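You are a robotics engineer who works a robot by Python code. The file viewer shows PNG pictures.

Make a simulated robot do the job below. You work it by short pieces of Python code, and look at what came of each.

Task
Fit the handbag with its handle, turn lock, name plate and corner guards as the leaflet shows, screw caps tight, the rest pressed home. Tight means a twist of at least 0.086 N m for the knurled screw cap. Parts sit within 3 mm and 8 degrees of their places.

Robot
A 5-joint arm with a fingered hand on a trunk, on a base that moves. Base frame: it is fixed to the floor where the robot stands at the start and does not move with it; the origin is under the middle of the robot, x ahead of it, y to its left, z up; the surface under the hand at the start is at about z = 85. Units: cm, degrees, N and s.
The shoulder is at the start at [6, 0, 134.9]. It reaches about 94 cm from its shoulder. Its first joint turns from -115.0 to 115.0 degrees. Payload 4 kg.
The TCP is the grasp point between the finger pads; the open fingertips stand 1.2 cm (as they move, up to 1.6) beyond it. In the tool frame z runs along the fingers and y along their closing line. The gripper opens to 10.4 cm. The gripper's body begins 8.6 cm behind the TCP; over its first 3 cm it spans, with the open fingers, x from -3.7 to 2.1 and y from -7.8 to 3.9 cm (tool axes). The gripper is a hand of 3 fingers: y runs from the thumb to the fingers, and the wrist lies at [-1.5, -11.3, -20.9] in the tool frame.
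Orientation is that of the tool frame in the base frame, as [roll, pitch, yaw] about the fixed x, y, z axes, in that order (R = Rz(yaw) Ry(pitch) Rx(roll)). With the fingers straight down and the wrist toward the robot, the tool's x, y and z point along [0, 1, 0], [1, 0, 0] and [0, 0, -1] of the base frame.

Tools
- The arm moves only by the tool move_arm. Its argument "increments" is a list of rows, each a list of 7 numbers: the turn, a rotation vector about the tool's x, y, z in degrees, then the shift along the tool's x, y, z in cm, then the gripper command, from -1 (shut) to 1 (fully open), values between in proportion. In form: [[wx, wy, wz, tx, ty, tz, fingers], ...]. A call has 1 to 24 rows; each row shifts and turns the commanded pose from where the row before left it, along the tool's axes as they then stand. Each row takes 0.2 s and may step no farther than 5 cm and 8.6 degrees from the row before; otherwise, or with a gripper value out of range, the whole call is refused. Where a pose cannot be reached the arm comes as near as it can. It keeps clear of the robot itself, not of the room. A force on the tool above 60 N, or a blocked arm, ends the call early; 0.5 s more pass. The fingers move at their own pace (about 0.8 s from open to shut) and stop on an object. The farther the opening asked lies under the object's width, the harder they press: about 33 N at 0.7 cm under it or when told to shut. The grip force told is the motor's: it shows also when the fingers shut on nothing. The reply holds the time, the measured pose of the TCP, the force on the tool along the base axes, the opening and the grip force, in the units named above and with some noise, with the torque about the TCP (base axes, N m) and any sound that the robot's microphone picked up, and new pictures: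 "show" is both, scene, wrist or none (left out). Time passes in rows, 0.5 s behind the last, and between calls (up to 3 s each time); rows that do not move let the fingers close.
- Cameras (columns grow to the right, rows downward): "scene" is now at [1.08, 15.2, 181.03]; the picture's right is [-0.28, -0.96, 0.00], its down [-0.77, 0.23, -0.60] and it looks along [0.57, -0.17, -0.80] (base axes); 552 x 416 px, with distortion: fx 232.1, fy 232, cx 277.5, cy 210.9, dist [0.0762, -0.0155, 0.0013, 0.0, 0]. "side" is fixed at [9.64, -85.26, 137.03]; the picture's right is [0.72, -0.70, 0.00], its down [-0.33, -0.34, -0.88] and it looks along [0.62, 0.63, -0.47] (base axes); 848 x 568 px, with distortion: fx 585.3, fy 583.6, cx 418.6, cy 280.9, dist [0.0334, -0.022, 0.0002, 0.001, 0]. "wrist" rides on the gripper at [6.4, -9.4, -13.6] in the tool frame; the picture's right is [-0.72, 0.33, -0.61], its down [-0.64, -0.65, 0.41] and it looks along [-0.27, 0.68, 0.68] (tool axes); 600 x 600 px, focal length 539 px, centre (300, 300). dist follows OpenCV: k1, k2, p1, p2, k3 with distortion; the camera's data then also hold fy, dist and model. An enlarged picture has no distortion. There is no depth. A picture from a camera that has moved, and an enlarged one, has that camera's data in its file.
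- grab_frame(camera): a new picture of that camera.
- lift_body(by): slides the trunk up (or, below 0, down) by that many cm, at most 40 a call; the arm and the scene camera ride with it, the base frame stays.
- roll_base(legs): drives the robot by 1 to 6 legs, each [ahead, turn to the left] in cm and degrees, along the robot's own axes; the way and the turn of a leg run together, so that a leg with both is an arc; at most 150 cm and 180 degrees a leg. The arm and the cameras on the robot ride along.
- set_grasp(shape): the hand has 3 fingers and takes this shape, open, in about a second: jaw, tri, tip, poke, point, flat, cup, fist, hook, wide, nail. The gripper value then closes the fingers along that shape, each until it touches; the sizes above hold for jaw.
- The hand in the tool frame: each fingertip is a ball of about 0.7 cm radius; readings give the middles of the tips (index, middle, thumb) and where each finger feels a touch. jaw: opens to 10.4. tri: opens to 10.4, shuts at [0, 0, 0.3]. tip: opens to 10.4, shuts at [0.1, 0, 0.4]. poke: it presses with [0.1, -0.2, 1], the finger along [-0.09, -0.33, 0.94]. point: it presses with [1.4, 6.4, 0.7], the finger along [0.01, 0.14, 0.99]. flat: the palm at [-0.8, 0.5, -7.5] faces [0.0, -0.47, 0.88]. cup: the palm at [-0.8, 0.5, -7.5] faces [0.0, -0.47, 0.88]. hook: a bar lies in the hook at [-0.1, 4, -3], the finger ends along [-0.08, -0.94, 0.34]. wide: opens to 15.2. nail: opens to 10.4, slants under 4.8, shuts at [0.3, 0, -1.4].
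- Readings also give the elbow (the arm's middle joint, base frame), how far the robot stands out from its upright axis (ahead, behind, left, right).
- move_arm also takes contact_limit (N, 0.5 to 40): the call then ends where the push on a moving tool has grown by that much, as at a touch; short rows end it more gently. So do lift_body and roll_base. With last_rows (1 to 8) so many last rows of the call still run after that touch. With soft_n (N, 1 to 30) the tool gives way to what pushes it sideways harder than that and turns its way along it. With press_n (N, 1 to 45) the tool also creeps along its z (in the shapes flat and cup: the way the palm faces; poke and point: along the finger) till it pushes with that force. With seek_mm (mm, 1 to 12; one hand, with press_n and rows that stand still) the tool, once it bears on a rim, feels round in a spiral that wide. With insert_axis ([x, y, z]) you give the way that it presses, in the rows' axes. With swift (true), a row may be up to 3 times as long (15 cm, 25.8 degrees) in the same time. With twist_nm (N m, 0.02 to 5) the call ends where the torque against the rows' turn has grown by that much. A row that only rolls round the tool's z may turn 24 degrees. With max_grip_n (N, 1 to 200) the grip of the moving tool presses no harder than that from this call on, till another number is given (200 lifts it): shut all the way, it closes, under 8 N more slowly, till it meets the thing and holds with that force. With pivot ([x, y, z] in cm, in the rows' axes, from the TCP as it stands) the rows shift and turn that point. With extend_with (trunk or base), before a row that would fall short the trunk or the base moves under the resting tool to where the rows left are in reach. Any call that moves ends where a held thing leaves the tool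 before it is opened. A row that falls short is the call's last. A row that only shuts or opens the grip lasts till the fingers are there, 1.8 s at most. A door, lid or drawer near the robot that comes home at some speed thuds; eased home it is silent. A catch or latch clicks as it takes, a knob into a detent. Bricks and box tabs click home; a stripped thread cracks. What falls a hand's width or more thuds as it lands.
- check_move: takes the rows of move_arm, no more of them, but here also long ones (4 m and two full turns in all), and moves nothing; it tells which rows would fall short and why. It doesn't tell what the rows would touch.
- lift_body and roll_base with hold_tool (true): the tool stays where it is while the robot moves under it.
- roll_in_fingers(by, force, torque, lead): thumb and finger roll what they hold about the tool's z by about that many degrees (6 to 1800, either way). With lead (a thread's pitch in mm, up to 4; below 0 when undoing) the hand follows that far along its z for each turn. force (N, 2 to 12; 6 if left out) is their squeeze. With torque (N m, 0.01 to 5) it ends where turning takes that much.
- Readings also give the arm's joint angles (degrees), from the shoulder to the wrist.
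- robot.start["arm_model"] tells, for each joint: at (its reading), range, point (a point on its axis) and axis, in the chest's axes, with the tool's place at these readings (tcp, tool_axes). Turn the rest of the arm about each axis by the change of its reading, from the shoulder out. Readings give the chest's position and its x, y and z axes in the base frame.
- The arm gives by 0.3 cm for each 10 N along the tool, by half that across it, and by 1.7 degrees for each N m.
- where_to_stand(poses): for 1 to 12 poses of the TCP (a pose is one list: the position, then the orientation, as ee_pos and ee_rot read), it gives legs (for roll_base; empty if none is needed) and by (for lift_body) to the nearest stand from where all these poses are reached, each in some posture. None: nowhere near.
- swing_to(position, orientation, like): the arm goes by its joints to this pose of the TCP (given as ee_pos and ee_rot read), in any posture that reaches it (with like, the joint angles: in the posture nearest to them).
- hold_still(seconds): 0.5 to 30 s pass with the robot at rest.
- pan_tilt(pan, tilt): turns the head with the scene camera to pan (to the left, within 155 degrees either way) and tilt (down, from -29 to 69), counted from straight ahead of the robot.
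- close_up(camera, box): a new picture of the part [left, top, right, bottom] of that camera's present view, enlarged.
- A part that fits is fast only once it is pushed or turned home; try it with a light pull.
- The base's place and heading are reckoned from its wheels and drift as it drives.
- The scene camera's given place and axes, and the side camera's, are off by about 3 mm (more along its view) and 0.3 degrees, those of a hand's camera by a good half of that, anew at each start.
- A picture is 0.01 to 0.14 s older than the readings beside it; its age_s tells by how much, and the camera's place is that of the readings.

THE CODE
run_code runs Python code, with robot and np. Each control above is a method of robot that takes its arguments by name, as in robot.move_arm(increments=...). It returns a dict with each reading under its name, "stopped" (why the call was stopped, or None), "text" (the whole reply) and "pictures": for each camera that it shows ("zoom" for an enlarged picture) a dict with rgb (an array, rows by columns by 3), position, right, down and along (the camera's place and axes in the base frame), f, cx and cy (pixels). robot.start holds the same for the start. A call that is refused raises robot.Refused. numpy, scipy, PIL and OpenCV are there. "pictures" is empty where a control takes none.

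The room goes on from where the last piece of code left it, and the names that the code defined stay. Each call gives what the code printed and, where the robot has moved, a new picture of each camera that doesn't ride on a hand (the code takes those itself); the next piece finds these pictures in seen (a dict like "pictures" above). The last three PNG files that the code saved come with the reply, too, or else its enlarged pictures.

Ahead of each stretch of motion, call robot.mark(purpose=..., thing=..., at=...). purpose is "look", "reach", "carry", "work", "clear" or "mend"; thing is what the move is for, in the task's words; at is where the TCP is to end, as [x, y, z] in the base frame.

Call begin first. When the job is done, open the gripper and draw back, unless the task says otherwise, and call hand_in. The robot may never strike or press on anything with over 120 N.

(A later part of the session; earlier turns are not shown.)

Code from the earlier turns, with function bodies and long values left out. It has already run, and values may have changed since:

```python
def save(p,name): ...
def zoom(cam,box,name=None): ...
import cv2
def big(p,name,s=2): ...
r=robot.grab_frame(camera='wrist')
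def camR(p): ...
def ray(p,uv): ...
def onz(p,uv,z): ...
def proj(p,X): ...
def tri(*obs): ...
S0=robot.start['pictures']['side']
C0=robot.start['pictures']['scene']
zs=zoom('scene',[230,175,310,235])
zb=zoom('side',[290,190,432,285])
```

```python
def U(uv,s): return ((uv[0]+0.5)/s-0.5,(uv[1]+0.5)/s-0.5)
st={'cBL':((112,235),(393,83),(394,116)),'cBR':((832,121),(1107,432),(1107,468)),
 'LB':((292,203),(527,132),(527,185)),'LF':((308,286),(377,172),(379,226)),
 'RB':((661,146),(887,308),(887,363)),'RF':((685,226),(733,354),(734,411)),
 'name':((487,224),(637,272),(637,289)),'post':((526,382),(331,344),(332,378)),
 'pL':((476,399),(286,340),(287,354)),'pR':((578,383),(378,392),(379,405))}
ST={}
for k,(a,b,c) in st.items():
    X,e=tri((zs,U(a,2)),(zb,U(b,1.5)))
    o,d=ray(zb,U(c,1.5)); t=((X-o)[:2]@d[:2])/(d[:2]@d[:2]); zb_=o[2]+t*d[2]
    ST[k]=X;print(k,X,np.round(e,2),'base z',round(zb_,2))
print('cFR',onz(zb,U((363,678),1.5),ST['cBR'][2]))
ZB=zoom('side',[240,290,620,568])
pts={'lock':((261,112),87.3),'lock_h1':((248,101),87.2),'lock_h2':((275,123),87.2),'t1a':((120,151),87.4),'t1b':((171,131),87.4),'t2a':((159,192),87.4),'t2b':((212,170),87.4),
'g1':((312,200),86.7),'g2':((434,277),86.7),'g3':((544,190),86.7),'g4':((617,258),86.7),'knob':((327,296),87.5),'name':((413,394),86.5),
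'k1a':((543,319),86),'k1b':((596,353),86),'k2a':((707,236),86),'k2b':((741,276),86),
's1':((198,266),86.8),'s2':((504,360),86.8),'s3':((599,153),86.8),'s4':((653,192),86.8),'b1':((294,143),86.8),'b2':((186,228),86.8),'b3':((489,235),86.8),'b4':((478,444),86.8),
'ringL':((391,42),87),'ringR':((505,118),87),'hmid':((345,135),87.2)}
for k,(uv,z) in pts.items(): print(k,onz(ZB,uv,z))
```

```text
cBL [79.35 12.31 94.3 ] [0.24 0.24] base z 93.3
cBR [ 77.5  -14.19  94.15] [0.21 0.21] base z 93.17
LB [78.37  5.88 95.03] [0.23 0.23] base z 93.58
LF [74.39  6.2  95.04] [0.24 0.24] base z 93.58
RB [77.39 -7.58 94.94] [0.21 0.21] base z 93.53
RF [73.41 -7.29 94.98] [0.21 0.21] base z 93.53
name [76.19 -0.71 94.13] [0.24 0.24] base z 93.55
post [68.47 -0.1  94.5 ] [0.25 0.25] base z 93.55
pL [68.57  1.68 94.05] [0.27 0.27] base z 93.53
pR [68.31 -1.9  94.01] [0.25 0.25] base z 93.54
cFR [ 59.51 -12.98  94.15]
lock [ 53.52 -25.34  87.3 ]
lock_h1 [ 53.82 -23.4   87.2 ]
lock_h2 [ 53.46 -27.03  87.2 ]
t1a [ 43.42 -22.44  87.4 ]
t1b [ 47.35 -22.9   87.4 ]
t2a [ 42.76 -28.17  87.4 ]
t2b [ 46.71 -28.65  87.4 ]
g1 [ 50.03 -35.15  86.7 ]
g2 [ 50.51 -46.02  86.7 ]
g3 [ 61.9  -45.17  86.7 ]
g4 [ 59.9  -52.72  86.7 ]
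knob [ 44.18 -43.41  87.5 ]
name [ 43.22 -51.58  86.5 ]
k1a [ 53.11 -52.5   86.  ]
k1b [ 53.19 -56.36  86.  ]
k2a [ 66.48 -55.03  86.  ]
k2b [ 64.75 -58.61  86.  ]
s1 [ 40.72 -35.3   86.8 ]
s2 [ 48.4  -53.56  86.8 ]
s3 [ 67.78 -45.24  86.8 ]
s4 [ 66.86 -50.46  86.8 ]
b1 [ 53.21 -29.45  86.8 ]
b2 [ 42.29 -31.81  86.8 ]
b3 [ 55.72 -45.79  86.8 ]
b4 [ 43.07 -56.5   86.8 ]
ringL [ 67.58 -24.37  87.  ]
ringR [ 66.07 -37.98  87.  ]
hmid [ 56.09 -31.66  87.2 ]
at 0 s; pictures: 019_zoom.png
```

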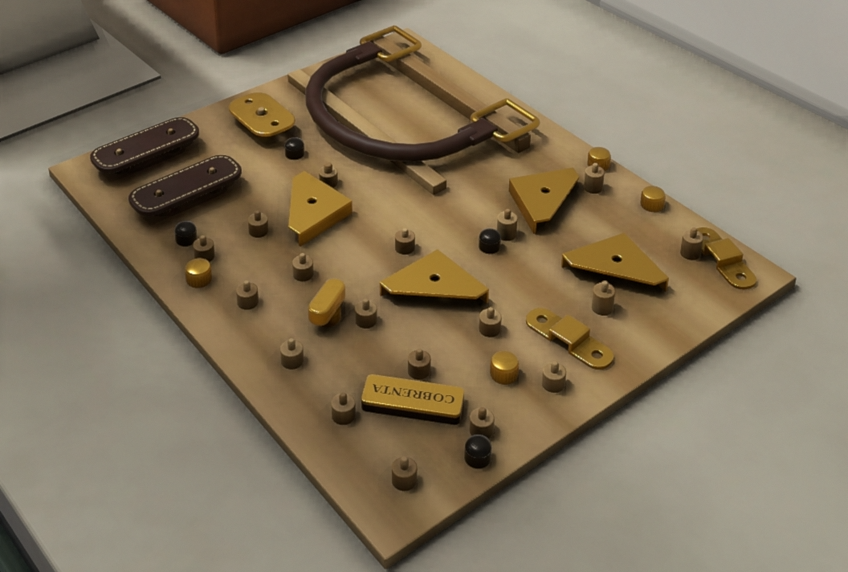

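```python
za=zoom('scene',[180,270,420,416]);big(za,'a.png')
zl=zoom('side',[0,250,420,568]);big(zl,'b.png',1.3)
print(za['rgb'].shape,zl['rgb'].shape)
```

```text
(417, 552, 3) (572, 848, 3)
at 0 s; pictures: a.png, b.png
```

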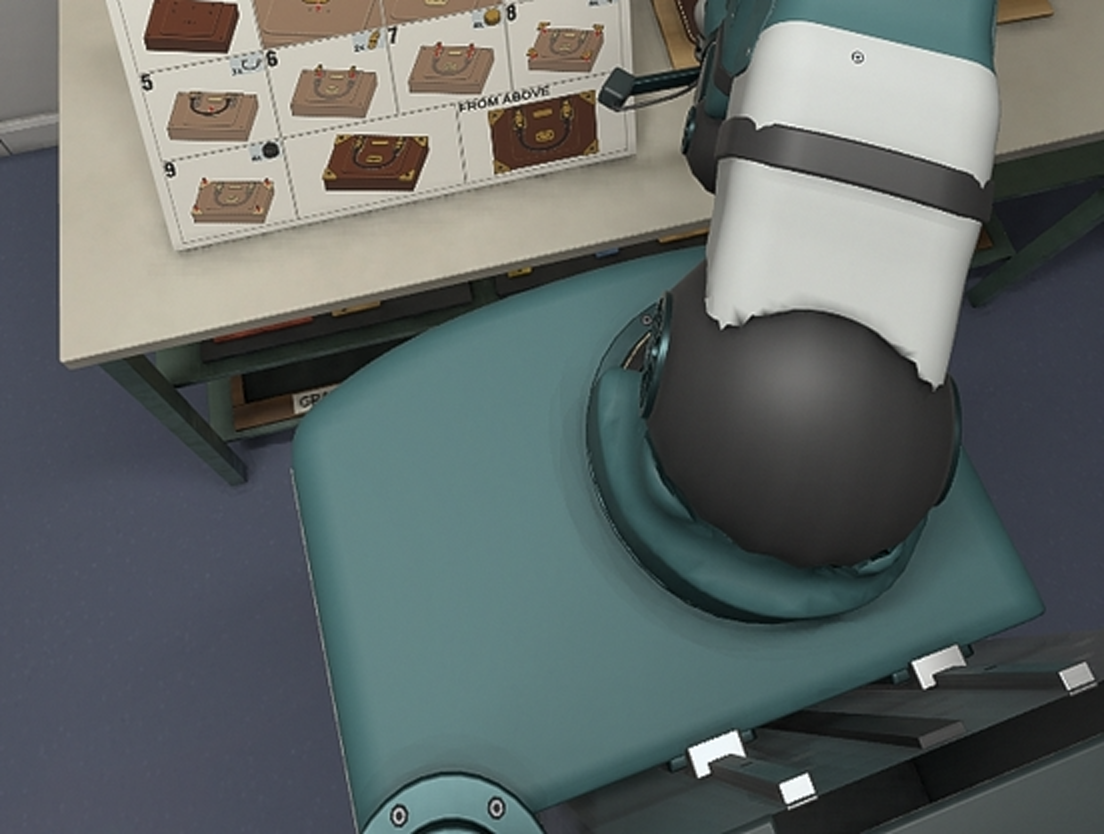

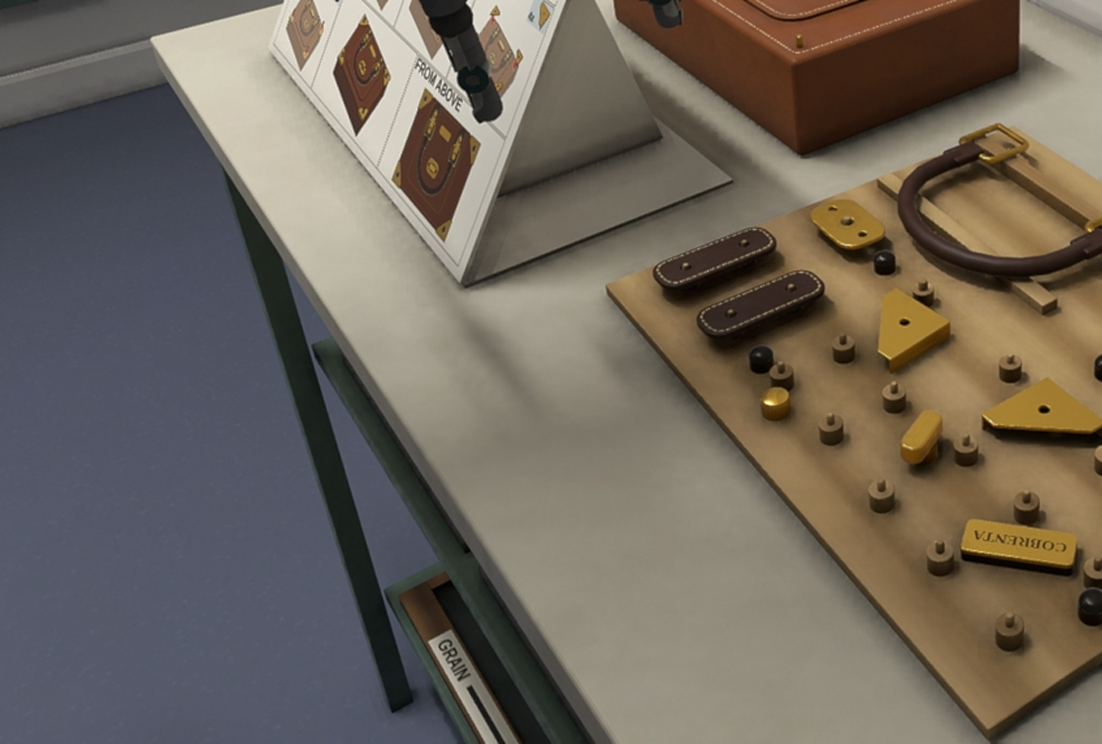

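```python
print('leg foot',tri((za,U((238,478),2)),(zl,U((400,705),1.3))))
print('low shelf corner',tri((za,U((226,440),2)),(zl,U((386,590),1.3))))
print('up shelf corner',tri((za,U((175,385),2)),(zl,U((314,346),1.3))))
print('chest',onz(za,U((295,440),2),125),onz(za,U((690,248),2),125),onz(za,U((1043,610),2),125))
robot.mark(purpose='look',thing='room for the base beside the table',at=[40.15,-19.73,102.14])
r=robot.pan_tilt(pan=60,tilt=69)
print(r['text'])
big(r['pictures']['scene'],'a.png')
```

```text
leg foot (array([33.49, 38.13,  0.02]), [0.5519856235582216, 0.5519856235582096])
low shelf corner (array([35.1 , 36.56, 18.53]), [0.4924118352905693, 0.4924118352905625])
up shelf corner (array([35.11, 36.66, 51.72]), [0.41616061677871236, 0.416160616778712])
chest [ 12.08  19.51 125.  ] [ 15.05  -1.59 125.  ] [ -3.39  -9.75 125.  ]
time_s: 1.9
ee_pos: [40.15, -19.73, 102.14]
ee_rot: [151.4, -2.2, 56.4]
force: [1.0, 0.2, -0.6]
moment: [0.0, -0.05, -0.04]
gripper_width: 10.36
grasp_force: 0.0
shape: jaw
fingertips: [[0.59, 5.82, 0.31], [-1.16, 5.91, 0.38], [-0.02, -5.89, 0.2]]
joint angles: [32.5, 59.9, 0.0, 145.5, 0.0, -91.0, 2.5]
elbow: [32.44, -16.63, 148.62]
trunk travel left (down, up): [-86.2, 12.8]
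robot x, y, heading: [0.16, 0.53, -0.2]
stands out: [46.0, 28.6, 32.6, 32.6]
chest position: [0.11, -0.07, 134.95]
chest axes: [[1.0, 0.0, 0.0], [0.0, 1.0, 0.0], [0.0, 0.0, 1.0]]
head pan, tilt: [60.0, 68.8]
at 2 s; pictures: scene, side, a.png
```

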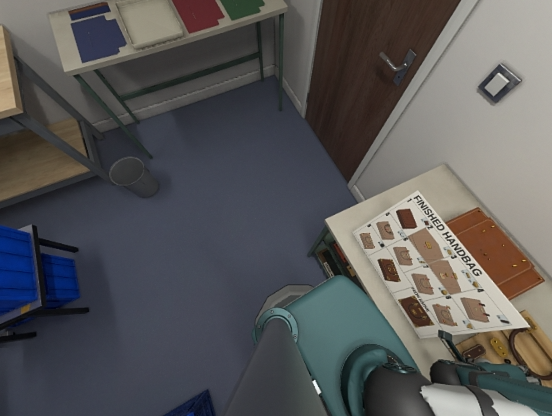

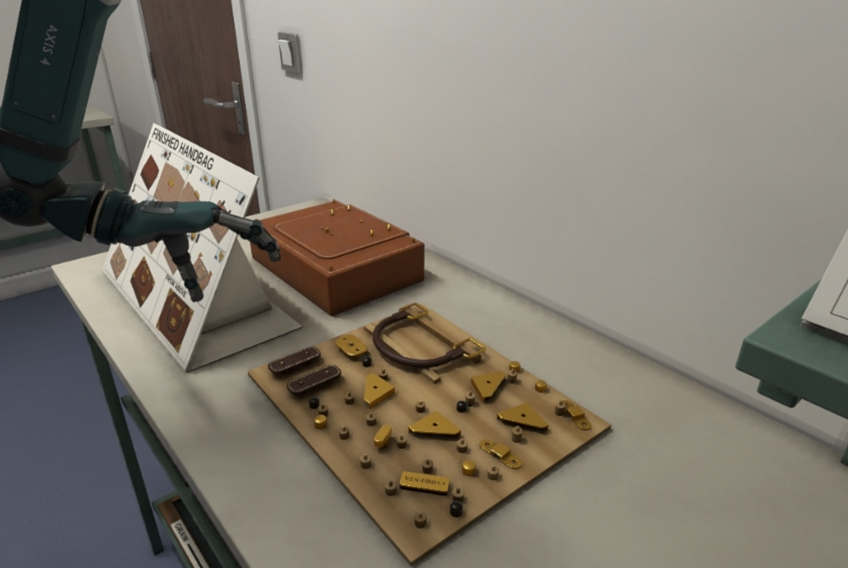

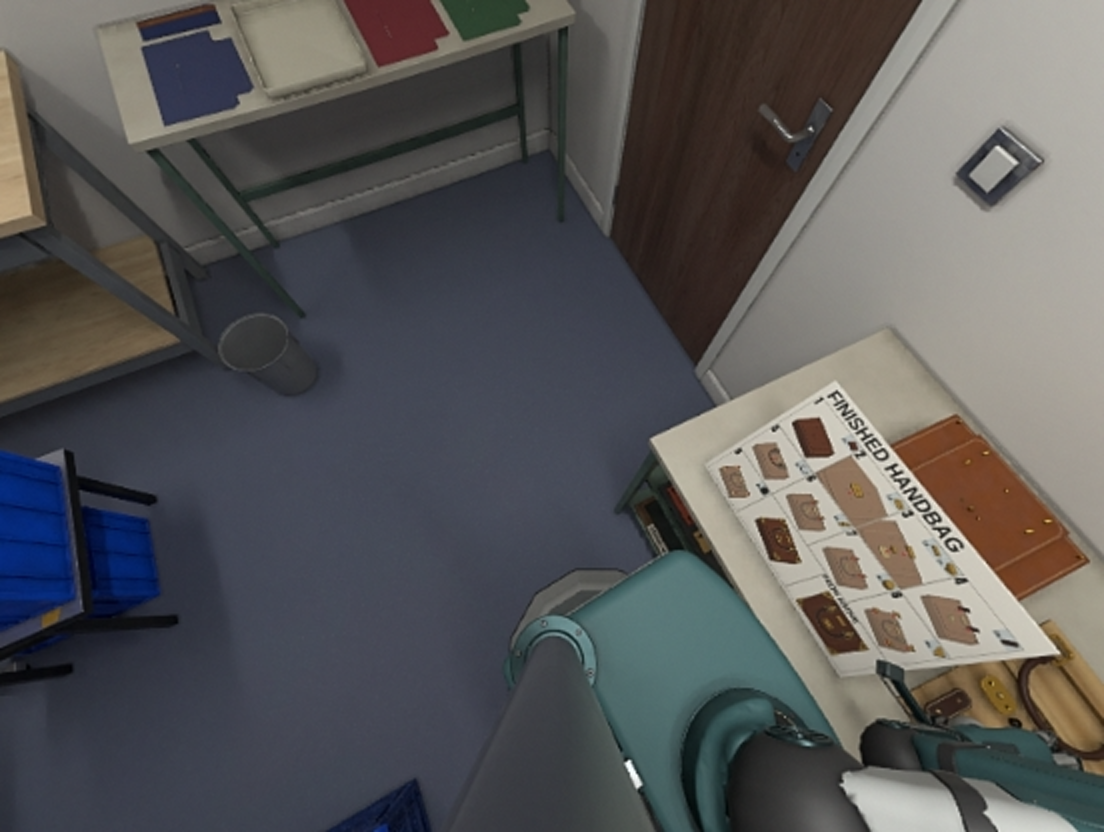

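```python
C1=r['pictures']['scene']
print({k:v for k,v in C1.items() if k!='rgb'})
z=zoom('scene',[240,265,332,340]);big(z,'a.png')
for uv in [(626,571),(575,569),(535,596),(513,636)]:
    print([ (onz(C1,U(uv,2),h)[:2].round(1),np.linalg.norm(onz(C1,U(uv,2),h)[:2]).round(1)) for h in (5,15,25)])
for n,uv,h in [('crate',(415,782),20),('crate0',(428,825),0),('cart',(176,620),0),('cart',(155,500),0),('bin',(295,375),0),('wall',(722,402),0),('wall',(608,234),0),('tableleg',(562,220),0),('tableleg',(302,315),0)]: print(n,onz(C1,U(uv,2),h))
```

```text
{'position': array([ -3.21,  22.12, 179.27]), 'right': array([ 0.87, -0.5 ,  0.  ]), 'down': array([-0.47, -0.81, -0.36]), 'along': array([ 0.18,  0.31, -0.93]), 'f': 232.1, 'cx': 277.5, 'cy': 210.9, 'fy': 232.0, 'dist': array([ 0.08, -0.02,  0.  ,  0.  ,  0.  ]), 'model': 'radial', 'age_s': 0.117}
[(array([23.9, 19. ]), np.float64(30.5)), (array([22.3, 19.2]), np.float64(29.4)), (array([20.8, 19.4]), np.float64(28.4))]
[(array([ 8.5, 28.6]), np.float64(29.8)), (array([ 7.8, 28.2]), np.float64(29.3)), (array([ 7.2, 27.8]), np.float64(28.7))]
[(array([-8.1, 27.9]), np.float64(29.1)), (array([-7.8, 27.6]), np.float64(28.7)), (array([-7.5, 27.3]), np.float64(28.3))]
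[(array([-20.5,  20.8]), np.float64(29.2)), (array([-19.5,  20.9]), np.float64(28.6)), (array([-18.5,  21. ]), np.float64(28.0))]
crate [-58.47   3.31  20.  ]
crate0 [-65.96 -10.43   0.  ]
cart [-116.62   84.37    0.  ]
cart [-113.32  130.04    0.  ]
bin [-52.95 155.68   0.  ]
wall [96.19 55.42  0.  ]
wall [102.41 154.35   0.  ]
tableleg [ 87.45 172.95   0.  ]
tableleg [-40.4  182.71   0.  ]
at 2 s; pictures: a.png
```

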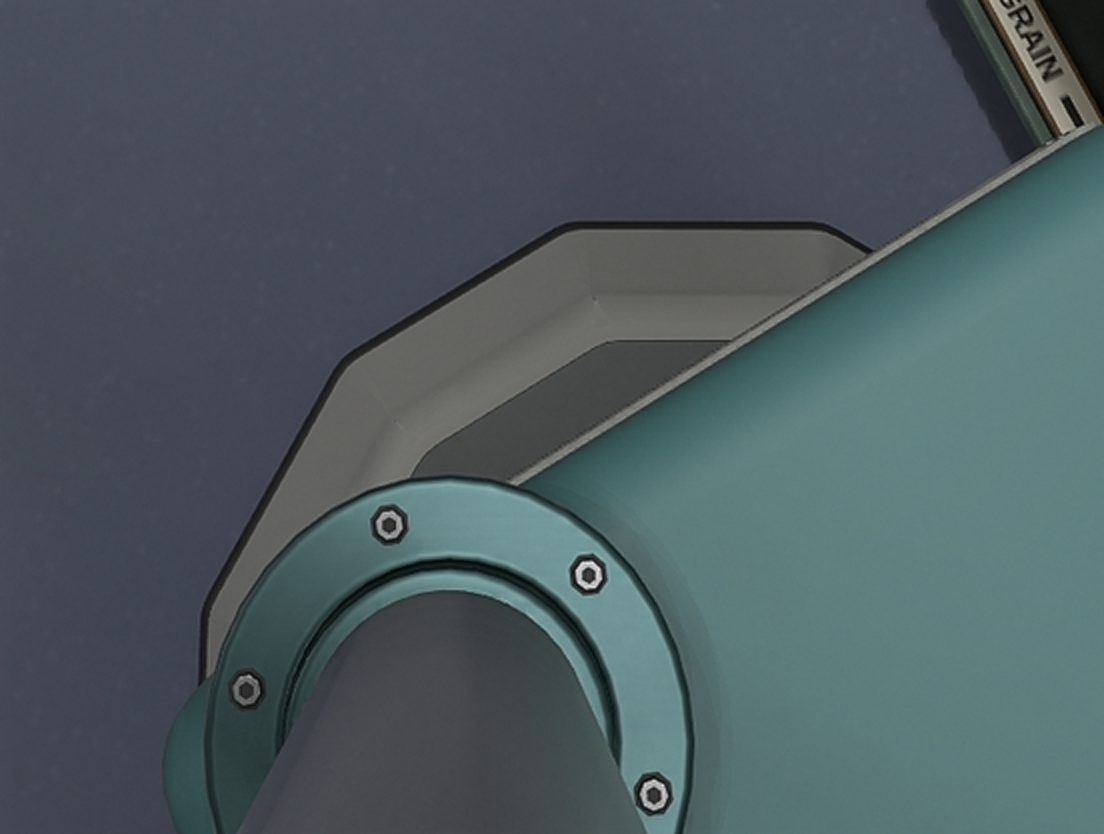

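```python
src=r'''
import numpy as np, cv2
from scipy.spatial.transform import Rotation as Rot
from scipy.optimize import least_squares, brentq
AM=robot.start['arm_model']
_U,_S,_Vt=np.linalg.svd(np.array(AM['tool_axes'])); _TA=_U@_Vt
W_T=_TA@(np.array(AM['point'][5])-np.array(AM['tcp']))
A_T=_TA@np.array(AM['axis'][6]);A_T/=np.linalg.norm(A_T)
L1=np.linalg.norm(np.array(AM['point'][3])-AM['point'][1]);L2=np.linalg.norm(np.array(AM['point'][5])-AM['point'][3])
rad=np.radians;deg=np.degrees
def Rz(a): return Rot.from_euler('z',a,degrees=True).as_matrix()
def Ry(a): return Rot.from_euler('y',a,degrees=True).as_matrix()
def Rx(a): return Rot.from_euler('x',a,degrees=True).as_matrix()
def RV(v): return Rot.from_rotvec(v,degrees=True).as_matrix()
def rv(R): return Rot.from_matrix(R).as_rotvec(degrees=True)
def eul(R): return Rot.from_matrix(R).as_euler('xyz',degrees=True)
def Reul(e): return Rot.from_euler('xyz',e,degrees=True).as_matrix()
def wrap(a): return (a+180)%360-180
RD=np.array([[0,1,0],[1,0,0],[0,0,-1.]]).T
TH0=deg(np.arctan2(A_T[1],A_T[2]))
def Rtr(az,th,roll):
    # az: arm azimuth, th: roll axis from straight down (outward +), roll: joint 7
    return Rz(az)@Ry(-(th-TH0))@RD@RV(A_T*roll)
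def Rgr(yaw,alpha=0,beta=0):
    # closing line heading yaw; alpha: fingers side lower; beta: lean about the closing line
    return Rz(yaw)@RD@Rx(alpha)@Ry(-beta)
def pose(r): return np.array(r['ee_pos'],float),Reul(r['ee_rot'])
def chest(r):
    ax=np.array(r['chest axes'],float); return np.array(r['chest position'],float),deg(np.arctan2(ax[0,1],ax[0,0]))
def shoulder(r):
    c,h=chest(r); return c+Rz(h)@np.array([6.,0,0]),h
def az_of(p,R,sh):
    w=p+R@W_T-sh; return deg(np.arctan2(w[1],w[0]))
def Rfeas(p,th,roll,sh):
    az=deg(np.arctan2(p[1]-sh[1],p[0]-sh[0]))
    for i in range(30):
        R=Rtr(az,th,roll); az=az_of(p,R,sh)
    return Rtr(az,th,roll)
def throll(p,R,sh):
    az=az_of(p,R,sh); a=Rz(-az)@R@A_T
    th=deg(np.arctan2(a[0],-a[2])); off=deg(np.arcsin(a[1]))
    M=Rtr(az,th,0).T@R; roll=float(rv(M)@A_T)
    return th,roll,off
def ik(p,R,sh,h):
    th,roll,off=throll(p,R,sh); az=az_of(p,R,sh); w=p+R@W_T-sh
    r_=np.hypot(w[0],w[1]);D=np.hypot(r_,w[2])
    c=(D*D-L1*L1-L2*L2)/(2*L1*L2); q4=deg(np.arccos(np.clip(c,-1,1)))
    q2=deg(np.arctan2(r_,w[2]))-deg(np.arctan2(L2*np.sin(rad(q4)),L1+L2*np.cos(rad(q4))))
    q6=(180-th)-q2-q4
    el=sh+Rz(az)@np.array([np.sin(rad(q2)),0,np.cos(rad(q2))])*L1
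    return dict(q=np.array([wrap(h-az),q2,q4,q6,roll]),off=off,D=D,elbow=el,wrist=w+sh,az=az,th=th)
'''
open('kin.py','w').write(src);exec(src)
print(W_T,A_T,L1,L2,TH0)
p,R=pose(r);sh,h=shoulder(r);print(ik(p,R,sh,h))
print(rv(Rfeas(p,*throll(p,R,sh)[:2],sh).T@R))
print(Rgr(0,10,0)[:,1],Rgr(0,0,20)[:,2])
r2=robot.check_move(increments=[[0,0,0,0,0,-3,1],[0,0,20,0,0,0,1]]);print(r2)
print(robot.where_to_stand(poses=[[53.5,-25.3,88,*eul(Rgr(-5.7))]]))
```

```text
[ -1.5  -11.34 -20.92] [0.  0.6 0.8] 34.14316329808941 35.661658682680475 36.99987272847047
{'q': array([ 32.22,  66.47, 133.26, -85.35,   2.57]), 'off': np.float64(-0.3467727482627146), 'D': np.float64(27.72553368062807), 'elbow': array([ 32.59, -16.76, 148.58]), 'wrist': array([ 22.41, -10.34, 115.01]), 'az': np.float64(-32.22115920626306), 'th': np.float64(65.61857181638372)}
[-0.26 -3.19  5.56]
[ 0.98  0.   -0.17] [ 0.   -0.34 -0.94]
{'stopped': None, 'text': 'would fall short: row 1, 2 (row 1: joint 3 at its end (1 is at the shoulder); short by 2.3 cm and 0.0 degrees; no clear posture reaches the last pose from here; it does with the tool turned by [23.0, 18.0, 6.0] degrees about the base axes; with extend_with the robot looks for a place from which the rows are in reach)\nfingertips at the last pose, as now bent (base frame): [[42.3, -23.1, 107.2], [41.1, -24.3, 106.8], [36.1, -14.6, 102.1]]', 'would fall short': 'row 1, 2 (row 1: joint 3 at its end (1 is at the shoulder); short by 2.3 cm and 0.0 degrees; no clear posture reaches the last pose from here; it does with the tool turned by [23.0, 18.0, 6.0] degrees about the base axes; with extend_with the robot looks for a place from which the rows are in reach)', 'fingertips at the last pose, as now bent (base frame)': [[42.3, -23.1, 107.2], [41.1, -24.3, 106.8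], [36.1, -14.6, 102.1]], 'pictures': {}}
{'stopped': None, 'text': 'legs: [[0.0, -90.0], [22.5, 0.0], [0.0, 90.0]]\nby: 0.0', 'legs': [[0.0, -90.0], [22.5, 0.0], [0.0, 90.0]], 'by': 0.0, 'pictures': {}}
at 2 s; pictures: scene, side
```

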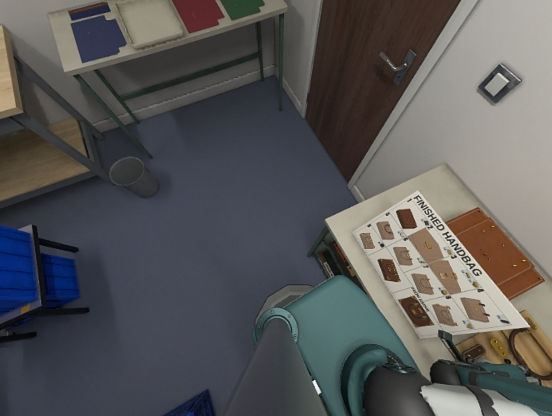

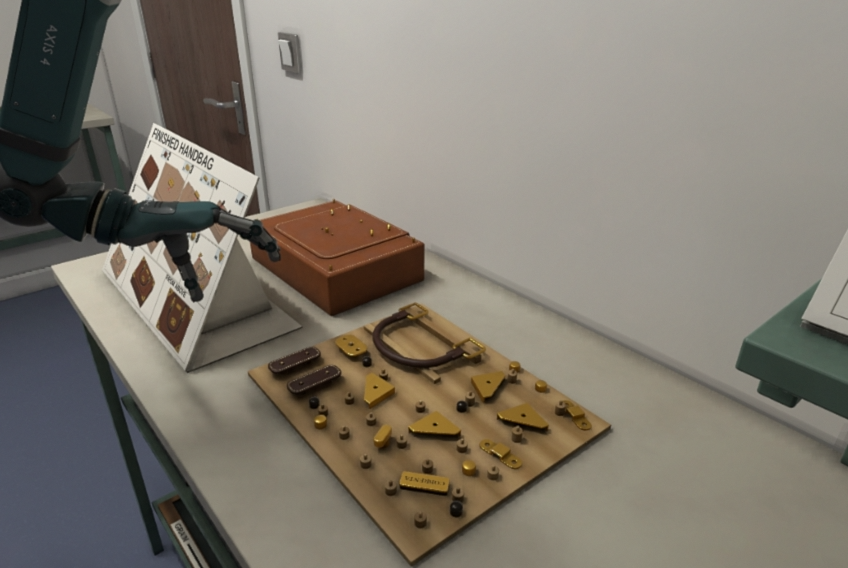

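```python
src2=r'''
def Rfeas(p,th,roll,sh):
    lat=(Rtr(0,th,roll)@(-W_T))[1]; d=np.hypot(p[0]-sh[0],p[1]-sh[1])
    az=deg(np.arctan2(p[1]-sh[1],p[0]-sh[0]))-deg(np.arcsin(lat/d))
    return Rtr(az,th,roll)
_ik=ik
def ikr(p,R,sh,h):
    o=_ik(p,R,sh,h); o['q']=o['q']+np.array([0,-6.52,12.25,-5.69,0]); return o
YB=-4.1
def nt(X): X=np.asarray(X,float); return X@Rz(YB) if X.shape[-1]==3 else X@Rz(YB)[:2,:2]
def xy(X): X=np.asarray(X,float); return X@Rz(YB).T if X.shape[-1]==3 else X@Rz(YB)[:2,:2].T
def leaf_dist(X):
    q=nt(X); a=np.array([34.5,85.3]);b=np.array([49.6,111.9]);d=b-a
    u=np.clip(((q[...,[0,2]]-a)@d)/(d@d),0,1); e=np.linalg.norm(q[...,[0,2]]-(a+u[...,None]*d),axis=-1)
    dt=np.maximum(0,np.maximum(-9.6-q[...,1],q[...,1]-32.4)); return np.hypot(e,dt)
def body(p,R,sh,h,op=1.0):
    o=ikr(p,R,sh,h); S=[]
    for u in np.linspace(0,1,12): S.append(('fore',o['wrist']*(1-u)+o['elbow']*u,3.8+1.4*min(1,u*4)))
    for u in np.linspace(0,1,8): S.append(('upper',sh*(1-u)+o['elbow']*u,6.0))
    for u in np.linspace(0,1,6): S.append(('hand',p+R@(W_T*(1-u)+np.array([-0.8,-1.5,-9.5])*u),3.8))
    S.append(('cam',p+R@np.array([6.6,-9.9,-14.2]),2.2));S.append(('cam',p+R@np.array([3.5,-9.4,-15]),1.5))
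    y=0.7+5.2*op
    for q in ([0.6,y,0.3],[-1.1,y,0.3],[0,-y,0.3]): S.append(('tip',p+R@np.array(q),0.7))
    for q in ([0.6,3+3*op,-4],[-1.1,3+3*op,-4],[0,-3.5-2.5*op,-4],[-0.5,2.5,-8]): S.append(('fing',p+R@np.array(q),1.3))
    return S,o
def clear(path,sh,h,op=1.0,off=np.zeros(3)):
    best={}
    for p,R in path:
        S,o=body(p,R,sh,h,op)
        for n,X,r_ in S: best[n]=min(best.get(n,99),float(leaf_dist(X+off))-r_)
    return {k:round(v,1) for k,v in best.items()}
def mkpath(way,sh,vmax=3.2,wmax=6.5,nmin=3,ease=True):
    # way: list of (p,th,roll); smooth curve through them, eased at both ends
    from scipy.interpolate import PchipInterpolator
    Q=np.array([[*w[0],w[1],w[2]] for w in way],float)
    seg=np.maximum(np.linalg.norm(np.diff(Q[:,:3],axis=0),axis=1)/vmax,np.linalg.norm(np.diff(Q[:,3:],axis=0),axis=1)/wmax)
    s=np.r_[0,np.cumsum(np.maximum(seg,1e-3))]; f=PchipInterpolator(s,Q,axis=0)
    n=max(nmin,int(np.ceil(s[-1]*1.15)))
    while True:
        u=np.arange(0,n+1)/n
        if ease:
            v=np.minimum(1,np.minimum(np.arange(1,n+1),np.arange(n,0,-1))/2.5); u=np.r_[0,np.cumsum(v)]/v.sum()
        P=[(q[:3],Rfeas(q[:3],q[3],q[4],sh)) for q in f(u*s[-1])]
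        ok=all(np.linalg.norm(b[0]-a[0])<min(4.7,vmax*1.35) and np.linalg.norm(rv(a[1].T@b[1]))<min(8.2,wmax*1.3) for a,b in zip(P,P[1:]))
        if ok: return P[1:]
        n+=1
def rows_of(p0,R0,path,g):
    rows=[];gs=np.broadcast_to(g,(len(path),))
    for (p,R),gi in zip(path,gs):
        rows.append([*map(float,rv(R0.T@R)),*map(float,R0.T@(p-p0)),float(np.clip(gi,-1,1))]);p0,R0=p,R
    return rows
'''
open('kin2.py','w').write(src2);exec(src2)
last=r
p,R=pose(last);sh,h=shoulder(last)
print(rv(Rfeas(p,*throll(p,R,sh)[:2],sh).T@R))
th,ro,_=throll(p,R,sh)
path=mkpath([(p,th,ro),(np.array([46.,-26,107]),35,0),(np.array([52.,-28,111]),0,0)],sh)
print(len(path),clear(path,sh,h))
for q in path[::3]+path[-1:]: print(q[0],ikr(*q,sh,h)['q'])
rows=rows_of(p,R,path,1)
print(robot.check_move(increments=rows)['text'])
print([ (path[-1][0]+path[-1][1]@np.array(f)) for f in last['fingertips']])
```

```text
[-0.01 -0.18  0.03]
12 {'fore': np.float64(18.0), 'upper': 36.1, 'hand': 8.3, 'cam': 9.6, 'tip': 6.1, 'fing': 7.7}
[ 40.65 -20.41 102.59] [ 32.84  56.1  145.38 -84.54   2.26]
[ 44.07 -24.54 105.5 ] [ 34.74  37.58 136.73 -39.74   0.41]
[ 47.51 -26.73 108.09] [ 34.53  34.64 118.15   0.69  -0.  ]
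[ 50.76 -27.88 110.27] [33.55 42.73 93.53 36.18  0.  ]
[ 52. -28. 111.] [32.93 48.1  82.11 49.83  0.  ]
every row is in reach
fingertips at the last pose, as now bent (base frame): [[56.0, -29.9, 107.3], [55.1, -31.3, 107.1], [47.9, -25.4, 114.4]]
[array([ 56.07, -29.93, 107.25]), array([ 55.14, -31.42, 107.14]), array([ 47.94, -25.39, 114.38])]
at 2 s; pictures: scene, side
```

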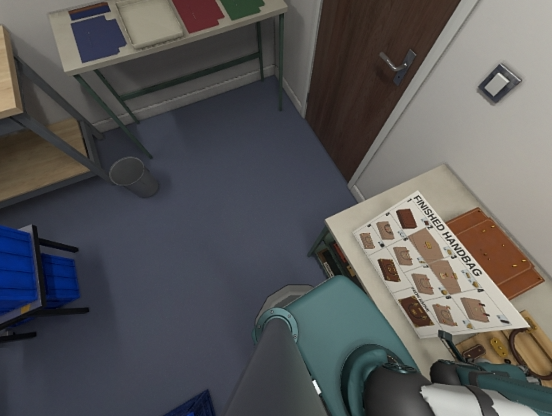

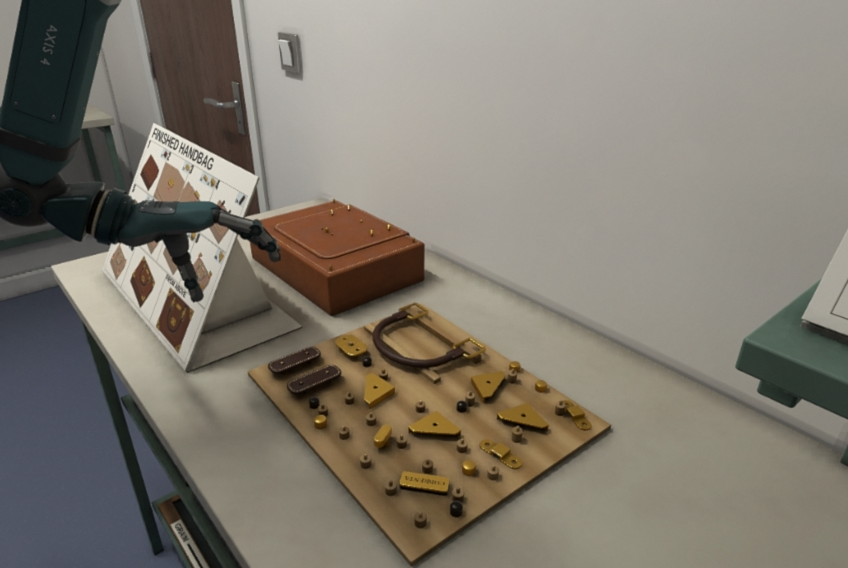

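```python
src3=r'''
from PIL import Image
import pickle,os,glob
SIZE={'side':(848,568),'scene':(552,416),'wrist':(600,600)}
def hires(cam,box=None,s=3):
    W,H=SIZE[cam]
    if box is None: box=[0,0,W,H]
    box=[max(0,box[0]),max(0,box[1]),min(W,box[2]),min(H,box[3])]
    tw,th=int(W/s),int(H/s); tiles=[]
    nx=max(1,int(np.ceil((box[2]-box[0])/(tw*0.92))));ny=max(1,int(np.ceil((box[3]-box[1])/(th*0.92))))
    for cy_ in (np.linspace(box[1]+th/2,box[3]-th/2,ny) if ny>1 else [(box[1]+box[3])/2]):
        for cx_ in (np.linspace(box[0]+tw/2,box[2]-tw/2,nx) if nx>1 else [(box[0]+box[2])/2]):
            l=int(np.clip(round(cx_-tw/2),0,W-tw));t=int(np.clip(round(cy_-th/2),0,H-th))
            tiles.append(robot.close_up(camera=cam,box=[l,t,l+tw,t+th])['pictures']['zoom'])
    if len(tiles)==1: return tiles[0]
    f=tiles[0]['f']
    lo=np.min([[-t['cx']/t['f'],-t['cy']/t['f']] for t in tiles],0);hi=np.max([[(t['rgb'].shape[1]-t['cx'])/t['f'],(t['rgb'].shape[0]-t['cy'])/t['f']] for t in tiles],0)
    w,h=((hi-lo)*f).astype(int);cx,cy=-lo*f
    acc=np.zeros((h,w,3),np.float32);wt=np.zeros((h,w),np.float32)
    for t in tiles:
        k=f/t['f'];M=np.array([[k,0,cx-k*t['cx']],[0,k,cy-k*t['cy']]]);hh,ww=t['rgb'].shape[:2]
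        m=np.outer(np.minimum(np.arange(hh),np.arange(hh)[::-1])+.01,np.minimum(np.arange(ww),np.arange(ww)[::-1])+.01).astype(np.float32)
        m=cv2.warpAffine(m,M,(w,h));acc+=cv2.warpAffine(t['rgb'].astype(np.float32),M,(w,h),flags=cv2.INTER_CUBIC,borderMode=cv2.BORDER_REPLICATE)*m[...,None];wt+=m
    o=dict(tiles[0]);o.update(rgb=np.clip(acc/np.maximum(wt,1e-6)[...,None],0,255).astype(np.uint8),f=f,cx=cx,cy=cy);return o
def crop(p,c,half,s=1.0):
    hw,hh=(half,half) if np.isscalar(half) else half
    M=np.array([[s,0,-s*(c[0]-hw)],[0,s,-s*(c[1]-hh)]],float)
    o=dict(p);o.update(rgb=cv2.warpAffine(p['rgb'],M,(int(2*hw*s),int(2*hh*s)),flags=cv2.INTER_CUBIC),f=p['f']*s,cx=s*p['cx']+M[0,2],cy=s*p['cy']+M[1,2]);return o
def brief(r):
    print('t',r['time_s'],'pos',r['ee_pos'],'rot',r['ee_rot'],'F',r['force'],'M',r['moment'],'w',r['gripper_width'],'gf',r['grasp_force'],'stop',r['stopped'])
    std={'stopped','text','time_s','ee_pos','ee_rot','force','moment','gripper_width','grasp_force','shape','fingertips','joint angles','elbow','trunk travel left (down, up)','robot x, y, heading','stands out','chest position','chest axes','head pan, tilt','pictures'}
    print('  q',r['joint angles'],'base',r['robot x, y, heading'],'chest',r['chest position'],round(chest(r)[1],2),'tips',r['fingertips'],{k:v for k,v in r.items() if k not in std})
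LOG=[]
def did(r,quiet=False):
    global last
    last=r;LOG.append({k:v for k,v in r.items() if k!='pictures'})
    if not quiet: brief(r)
    return r
def gof(width): return width/10.4*2-1
'''
open('kin3.py','w').write(src3);exec(src3)
did(r,True)
SB=hires('side',[235,280,625,568],6); SG=hires('side',[240,185,440,325],6)
WV=[]
def wview(box=None,s=3):
    v=hires('wrist',box,s); v['r']={k:x for k,x in last.items() if k!='pictures'}; WV.append(v); return v
wview()
robot.mark(purpose='reach',thing='lock plate',at=[53.5,-25.3,87.3])
rows=rows_of(p,R,path,np.linspace(0.9,gof(4.8),len(path)))
r=did(robot.move_arm(increments=rows));print(r['text']);print(path[-1][0],eul(path[-1][1]))
v=wview();save(cv2.resize(v['rgb'],(1100,1100),interpolation=cv2.INTER_AREA),'a.png');print(SB['rgb'].shape,v['rgb'].shape)
```

```text
t 4.7 pos [52.01, -28.02, 111.11] rot [-142.8, 0.0, 57.2] F [-0.5, -0.2, -0.6] M [0.01, 0.02, 0.02] w 4.67 gf 0.1 stop None
  q [33.0, 48.5, 0.0, 81.6, 0.0, 50.1, -0.1] base [0.16, 0.53, -0.2] chest [0.14, -0.08, 134.95] 0.0 tips [[0.55, 3.05, 0.42], [-1.03, 3.07, 0.43], [-0.01, -3.21, 0.34]] {"joints allow a turn about the tool's z of": [0.0, 0.0]}
time_s: 4.7
ee_pos: [52.01, -28.02, 111.11]
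ee_rot: [-142.8, 0.0, 57.2]
force: [-0.5, -0.2, -0.6]
moment: [0.01, 0.02, 0.02]
gripper_width: 4.67
grasp_force: 0.1
shape: jaw
fingertips: [[0.55, 3.05, 0.42], [-1.03, 3.07, 0.43], [-0.01, -3.21, 0.34]]
joint angles: [33.0, 48.5, 0.0, 81.6, 0.0, 50.1, -0.1]
elbow: [29.07, -15.26, 154.44]
joints allow a turn about the tool's z of: [0.0, 0.0]
trunk travel left (down, up): [-86.2, 12.8]
robot x, y, heading: [0.16, 0.53, -0.2]
stands out: [60.0, 28.6, 32.6, 36.8]
chest position: [0.14, -0.08, 134.95]
chest axes: [[1.0, 0.0, -0.0002], [0.0, 1.0, 0.0001], [0.0002, -0.0001, 1.0]]
head pan, tilt: [60.0, 68.8]
[ 52. -28. 111.] [-143.      0.     57.07]
(1736, 2342, 3) (1799, 1799, 3)
at 5 s; pictures: scene, side, a.png
```

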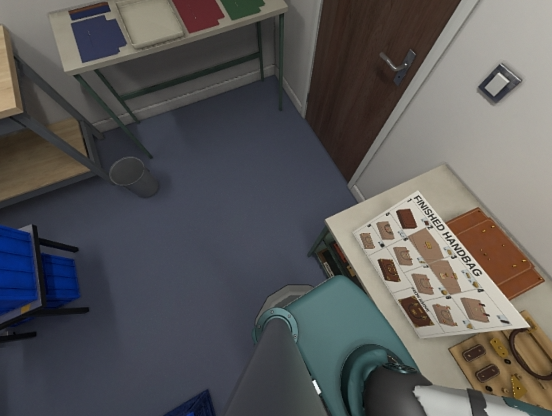

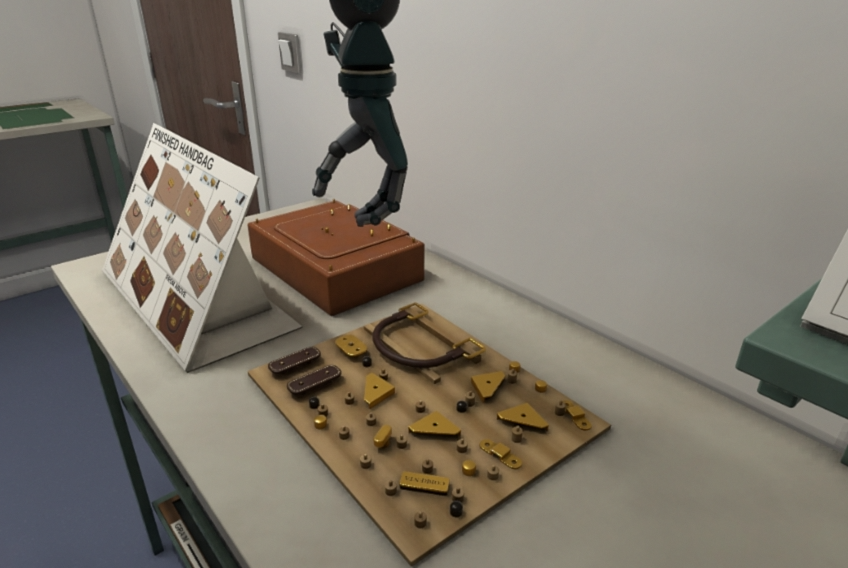

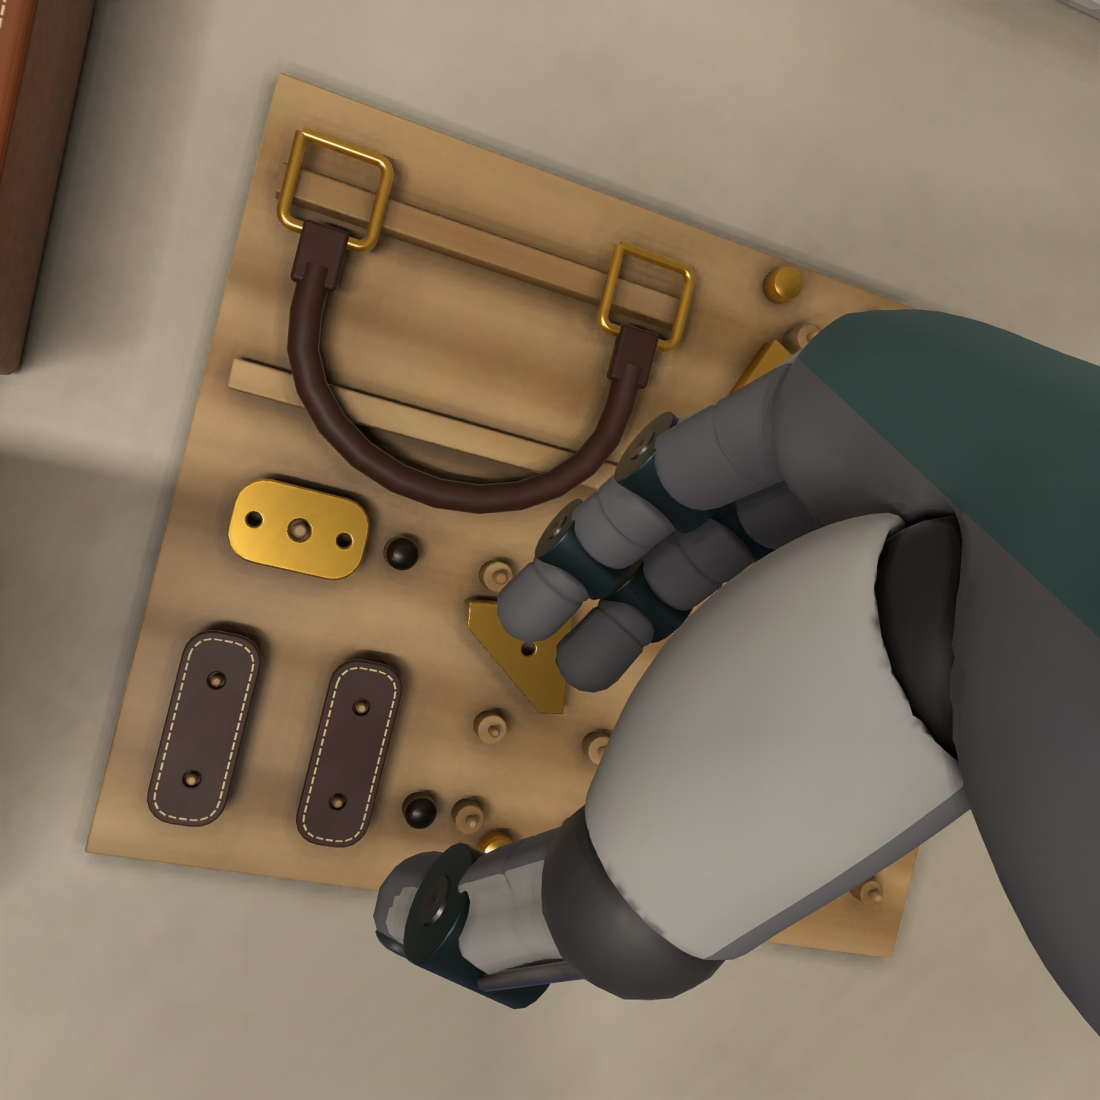

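```python
src4=r'''
def tipsW(r): p,R=pose(r); return np.array([p+R@np.array(f) for f in r['fingertips']])
def depth(p,X): return (np.asarray(X)-p['position'])@camR(p)[2]
def dcirc(im,c,r_,col=(0,255,0)): cv2.circle(im,(int(c[0]*16),int(c[1]*16)),int(r_*16),col,1,cv2.LINE_AA,4)
def dcross(im,c,col=(255,0,0),L=7):
    for d in ((L,0),(0,L)): cv2.line(im,(int((c[0]-d[0])*16),int((c[1]-d[1])*16)),(int((c[0]+d[0])*16),int((c[1]+d[1])*16)),col,1,cv2.LINE_AA,4)
def dpoly(im,P,col=(0,255,0),closed=True): cv2.polylines(im,[np.round(np.asarray(P)*16).astype(np.int32)],closed,col,1,cv2.LINE_AA,4)
def dball(v,im,X,r_,col=(0,255,0)):
    d=X-v['position'];d/=np.linalg.norm(d);a=np.cross(d,[0.1,0.2,1]);a/=np.linalg.norm(a);b=np.cross(d,a);t=np.linspace(0,2*np.pi,40)
    dpoly(im,proj(v,X+r_*(np.outer(np.cos(t),a)+np.outer(np.sin(t),b))),col)
def around(v,X,half,px):
    # crop centred on X, half-width in cm, px wide
    k=v['f']/depth(v,X); h=np.array(half,float)*np.ones(2)
    return crop(v,proj(v,X),tuple(h*k),px/(2*h[0]*k))
def sheet(ims,nc,name):
    h=max(i.shape[0] for i in ims);w=max(i.shape[1] for i in ims);nr=-(-len(ims)//nc)
    S=np.zeros((nr*h,nc*w,3),np.uint8)
    for k,i in enumerate(ims): S[k//nc*h:k//nc*h+i.shape[0],k%nc*w:k%nc*w+i.shape[1]]=i
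    save(S,name)
def lab(im,t): cv2.putText(im,t,(3,14),cv2.FONT_HERSHEY_SIMPLEX,0.45,(255,255,0),1,cv2.LINE_AA); return im
def gam(im,g=0.7): return (255*(im/255.)**g).astype(np.uint8)
def sideat(X,s=6):
    c=proj(S0,X);return hires('side',[c[0]-1,c[1]-1,c[0]+1,c[1]+1],s)
'''
open('kin4.py','w').write(src4);exec(src4)
T=tipsW(last);ims=[]
SH1=sideat(pose(last)[0]+[0,0,1]);R1={k:x for k,x in last.items() if k!='pictures'}
for vv,TT,half in ((WV[1],T,3.5),(WV[0],tipsW(WV[0]['r'])[:2],3.0),(SH1,T,5)):
    c=around(vv,TT.mean(0),half,620);im=gam(c['rgb'])
    for X in TT: dball(c,im,X,0.7)
    ims.append(im)
sheet(ims,2,'a.png')
for vv in WV:
    p,R=pose(vv['r']);print(R.T@(vv['position']-p),(camR(vv)@R).round(4).tolist(),vv['position'],vv['f'])
print(repr(last['ee_pos']),repr(WV[1]['position'].tolist()),WV[1]['right'].tolist())
```

```text
[  6.22  -9.44 -13.65] [[-0.7208, 0.3269, -0.6112], [-0.6398, -0.653, 0.4053], [-0.2666, 0.6831, 0.6799]] [ 31.09  -6.59 109.84] 1617.8
[  6.25  -9.48 -13.57] [[-0.7191, 0.3267, -0.6133], [-0.641, -0.6527, 0.4039], [-0.2683, 0.6836, 0.6788]] [ 55.94 -23.12 127.65] 1617.8
[52.01, -28.02, 111.11] [55.94, -23.12, 127.65] [0.1409, -0.9463, 0.291]
at 5 s; pictures: a.png
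```

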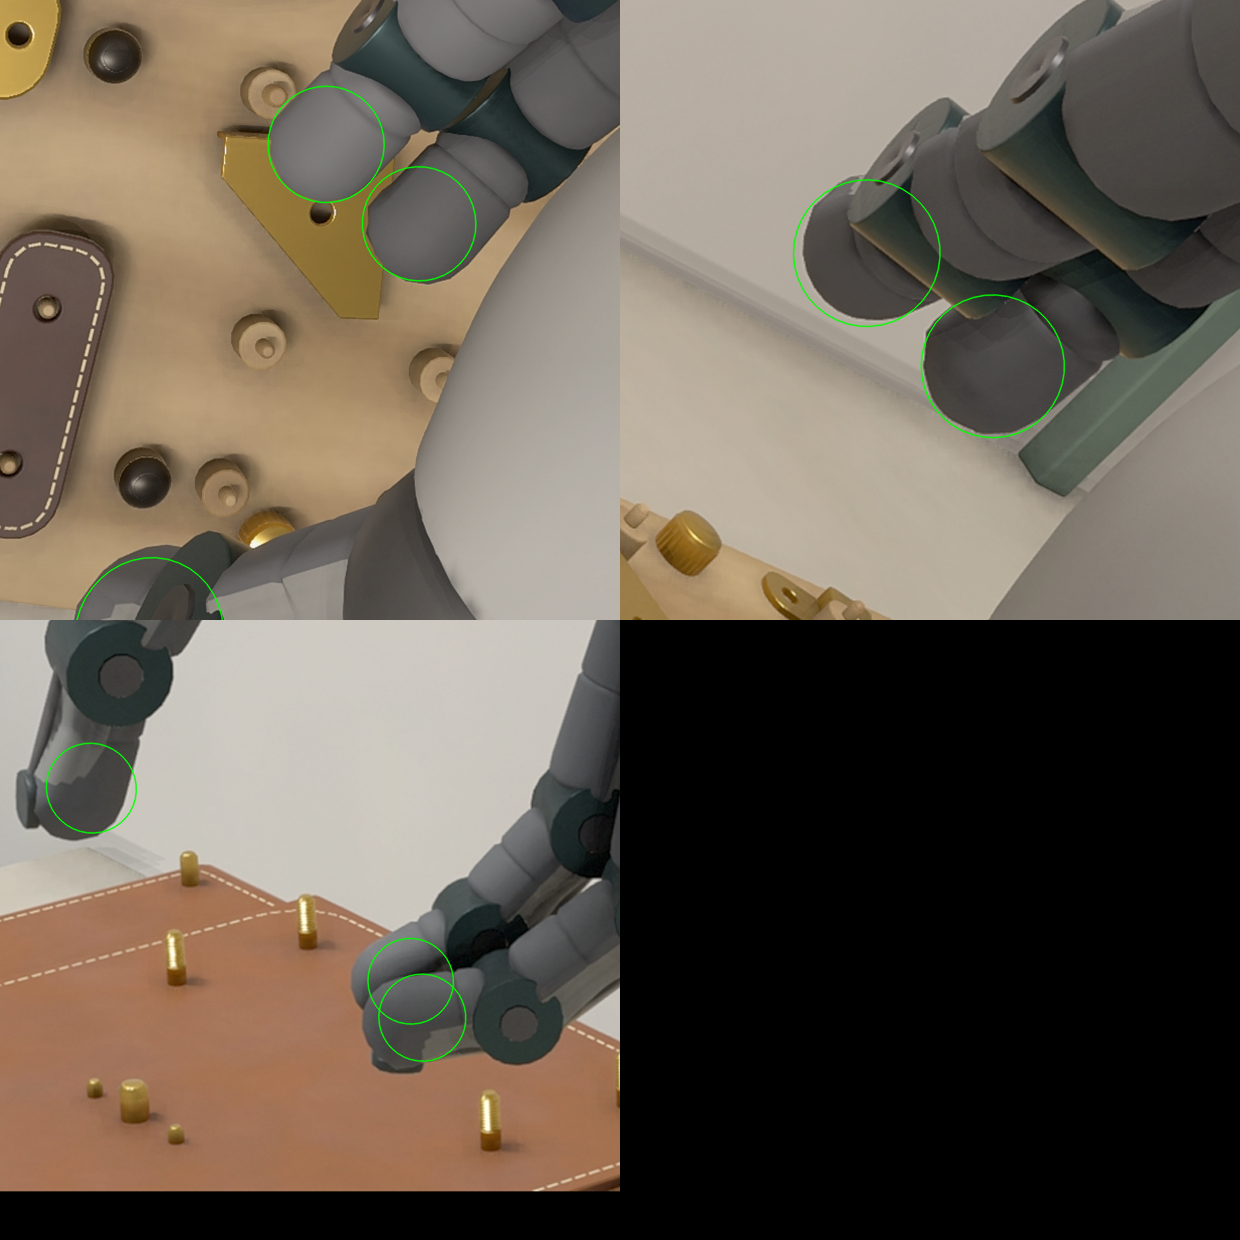

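```python
k=1799/1100
W1=WV[1]
def pw(uv): return U(uv,1/k)
LM={'lkL':((254,519),(248,101)),'lkR':((345,540),(275,123)),'g1h':((529,649),(312,200)),
'p1a':((191,779),(120,149)),'p1b':((216,680),(171,129)),'p2a':((338,802),(159,190)),'p2b':((361,708),(212,168)),
'pegA':((495,730),(258,213)),'pegB':((472,819),(203,237)),'pegZ':((875,896),(404,458)),
'bFL':((86,851),(49,168)),'bBL':((279,73),(419,27)),'bFR':((892,956),(388,561)),'railL':((228,387),(288,76))}
X0={}
for n,(a,b) in LM.items():
    X0[n],e=tri((W1,pw(a)),(ZB,b));print(n,X0[n],np.round(e,2))
def tiles(v,pts,half=0.7,px=168):
    cs={};ims=[]
    for n,X in pts.items():
        c=around(v,X,half,px);im=gam(c['rgb'],0.8)
        cs[n]=c
        im=cv2.resize(im,(px,px)) if im.shape[:2]!=(px,px) else im
        for q in (0,px-1):
            cv2.line(im,(px//2,q-8),(px//2,q+8),(0,255,0),1);cv2.line(im,(q-8,px//2),(q+8,px//2),(0,255,0),1)
        im[px//2,px//2-1:px//2+2]=(255,0,0);im[px//2-1:px//2+2,px//2]=(255,0,0)
        im[0,:]=0;im[:,0]=0
        ims.append(lab(im,n))
    return cs,ims
CS={};allim=[]
for vn,v in (('W1',W1),('SB',SB),('W0',WV[0])):
    CS[vn],ims=tiles(v,X0,0.7,168);allim+=ims
sheet(allim,7,'a.png')
```

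```text
lkL [ 54.07 -23.42  87.1 ] [0.21 0.21]
lkR [ 53.71 -27.02  87.09] [0.2 0.2]
g1h [ 50.04 -35.43  86.89] [0.19 0.19]
p1a [ 43.69 -22.37  87.36] [0.19 0.19]
p1b [ 47.65 -22.8   87.36] [0.2 0.2]
p2a [ 43.05 -28.12  87.37] [0.22 0.22]
p2b [ 47.01 -28.55  87.35] [0.19 0.19]
pegA [ 46.44 -34.34  87.17] [0.22 0.22]
pegB [ 42.5  -33.86  87.17] [0.26 0.26]
pegZ [ 39.66 -54.76  87.14] [0.16 0.16]
bFL [ 40.04 -18.74  85.66] [0.23 0.23]
bBL [ 72.22 -22.47  85.61] [0.35 0.35]
bFR [ 35.87 -57.59  85.55] [0.18 0.18]
railL [ 59.1  -21.83  86.37] [0.16 0.16]
at 5 s; pictures: a.png
```

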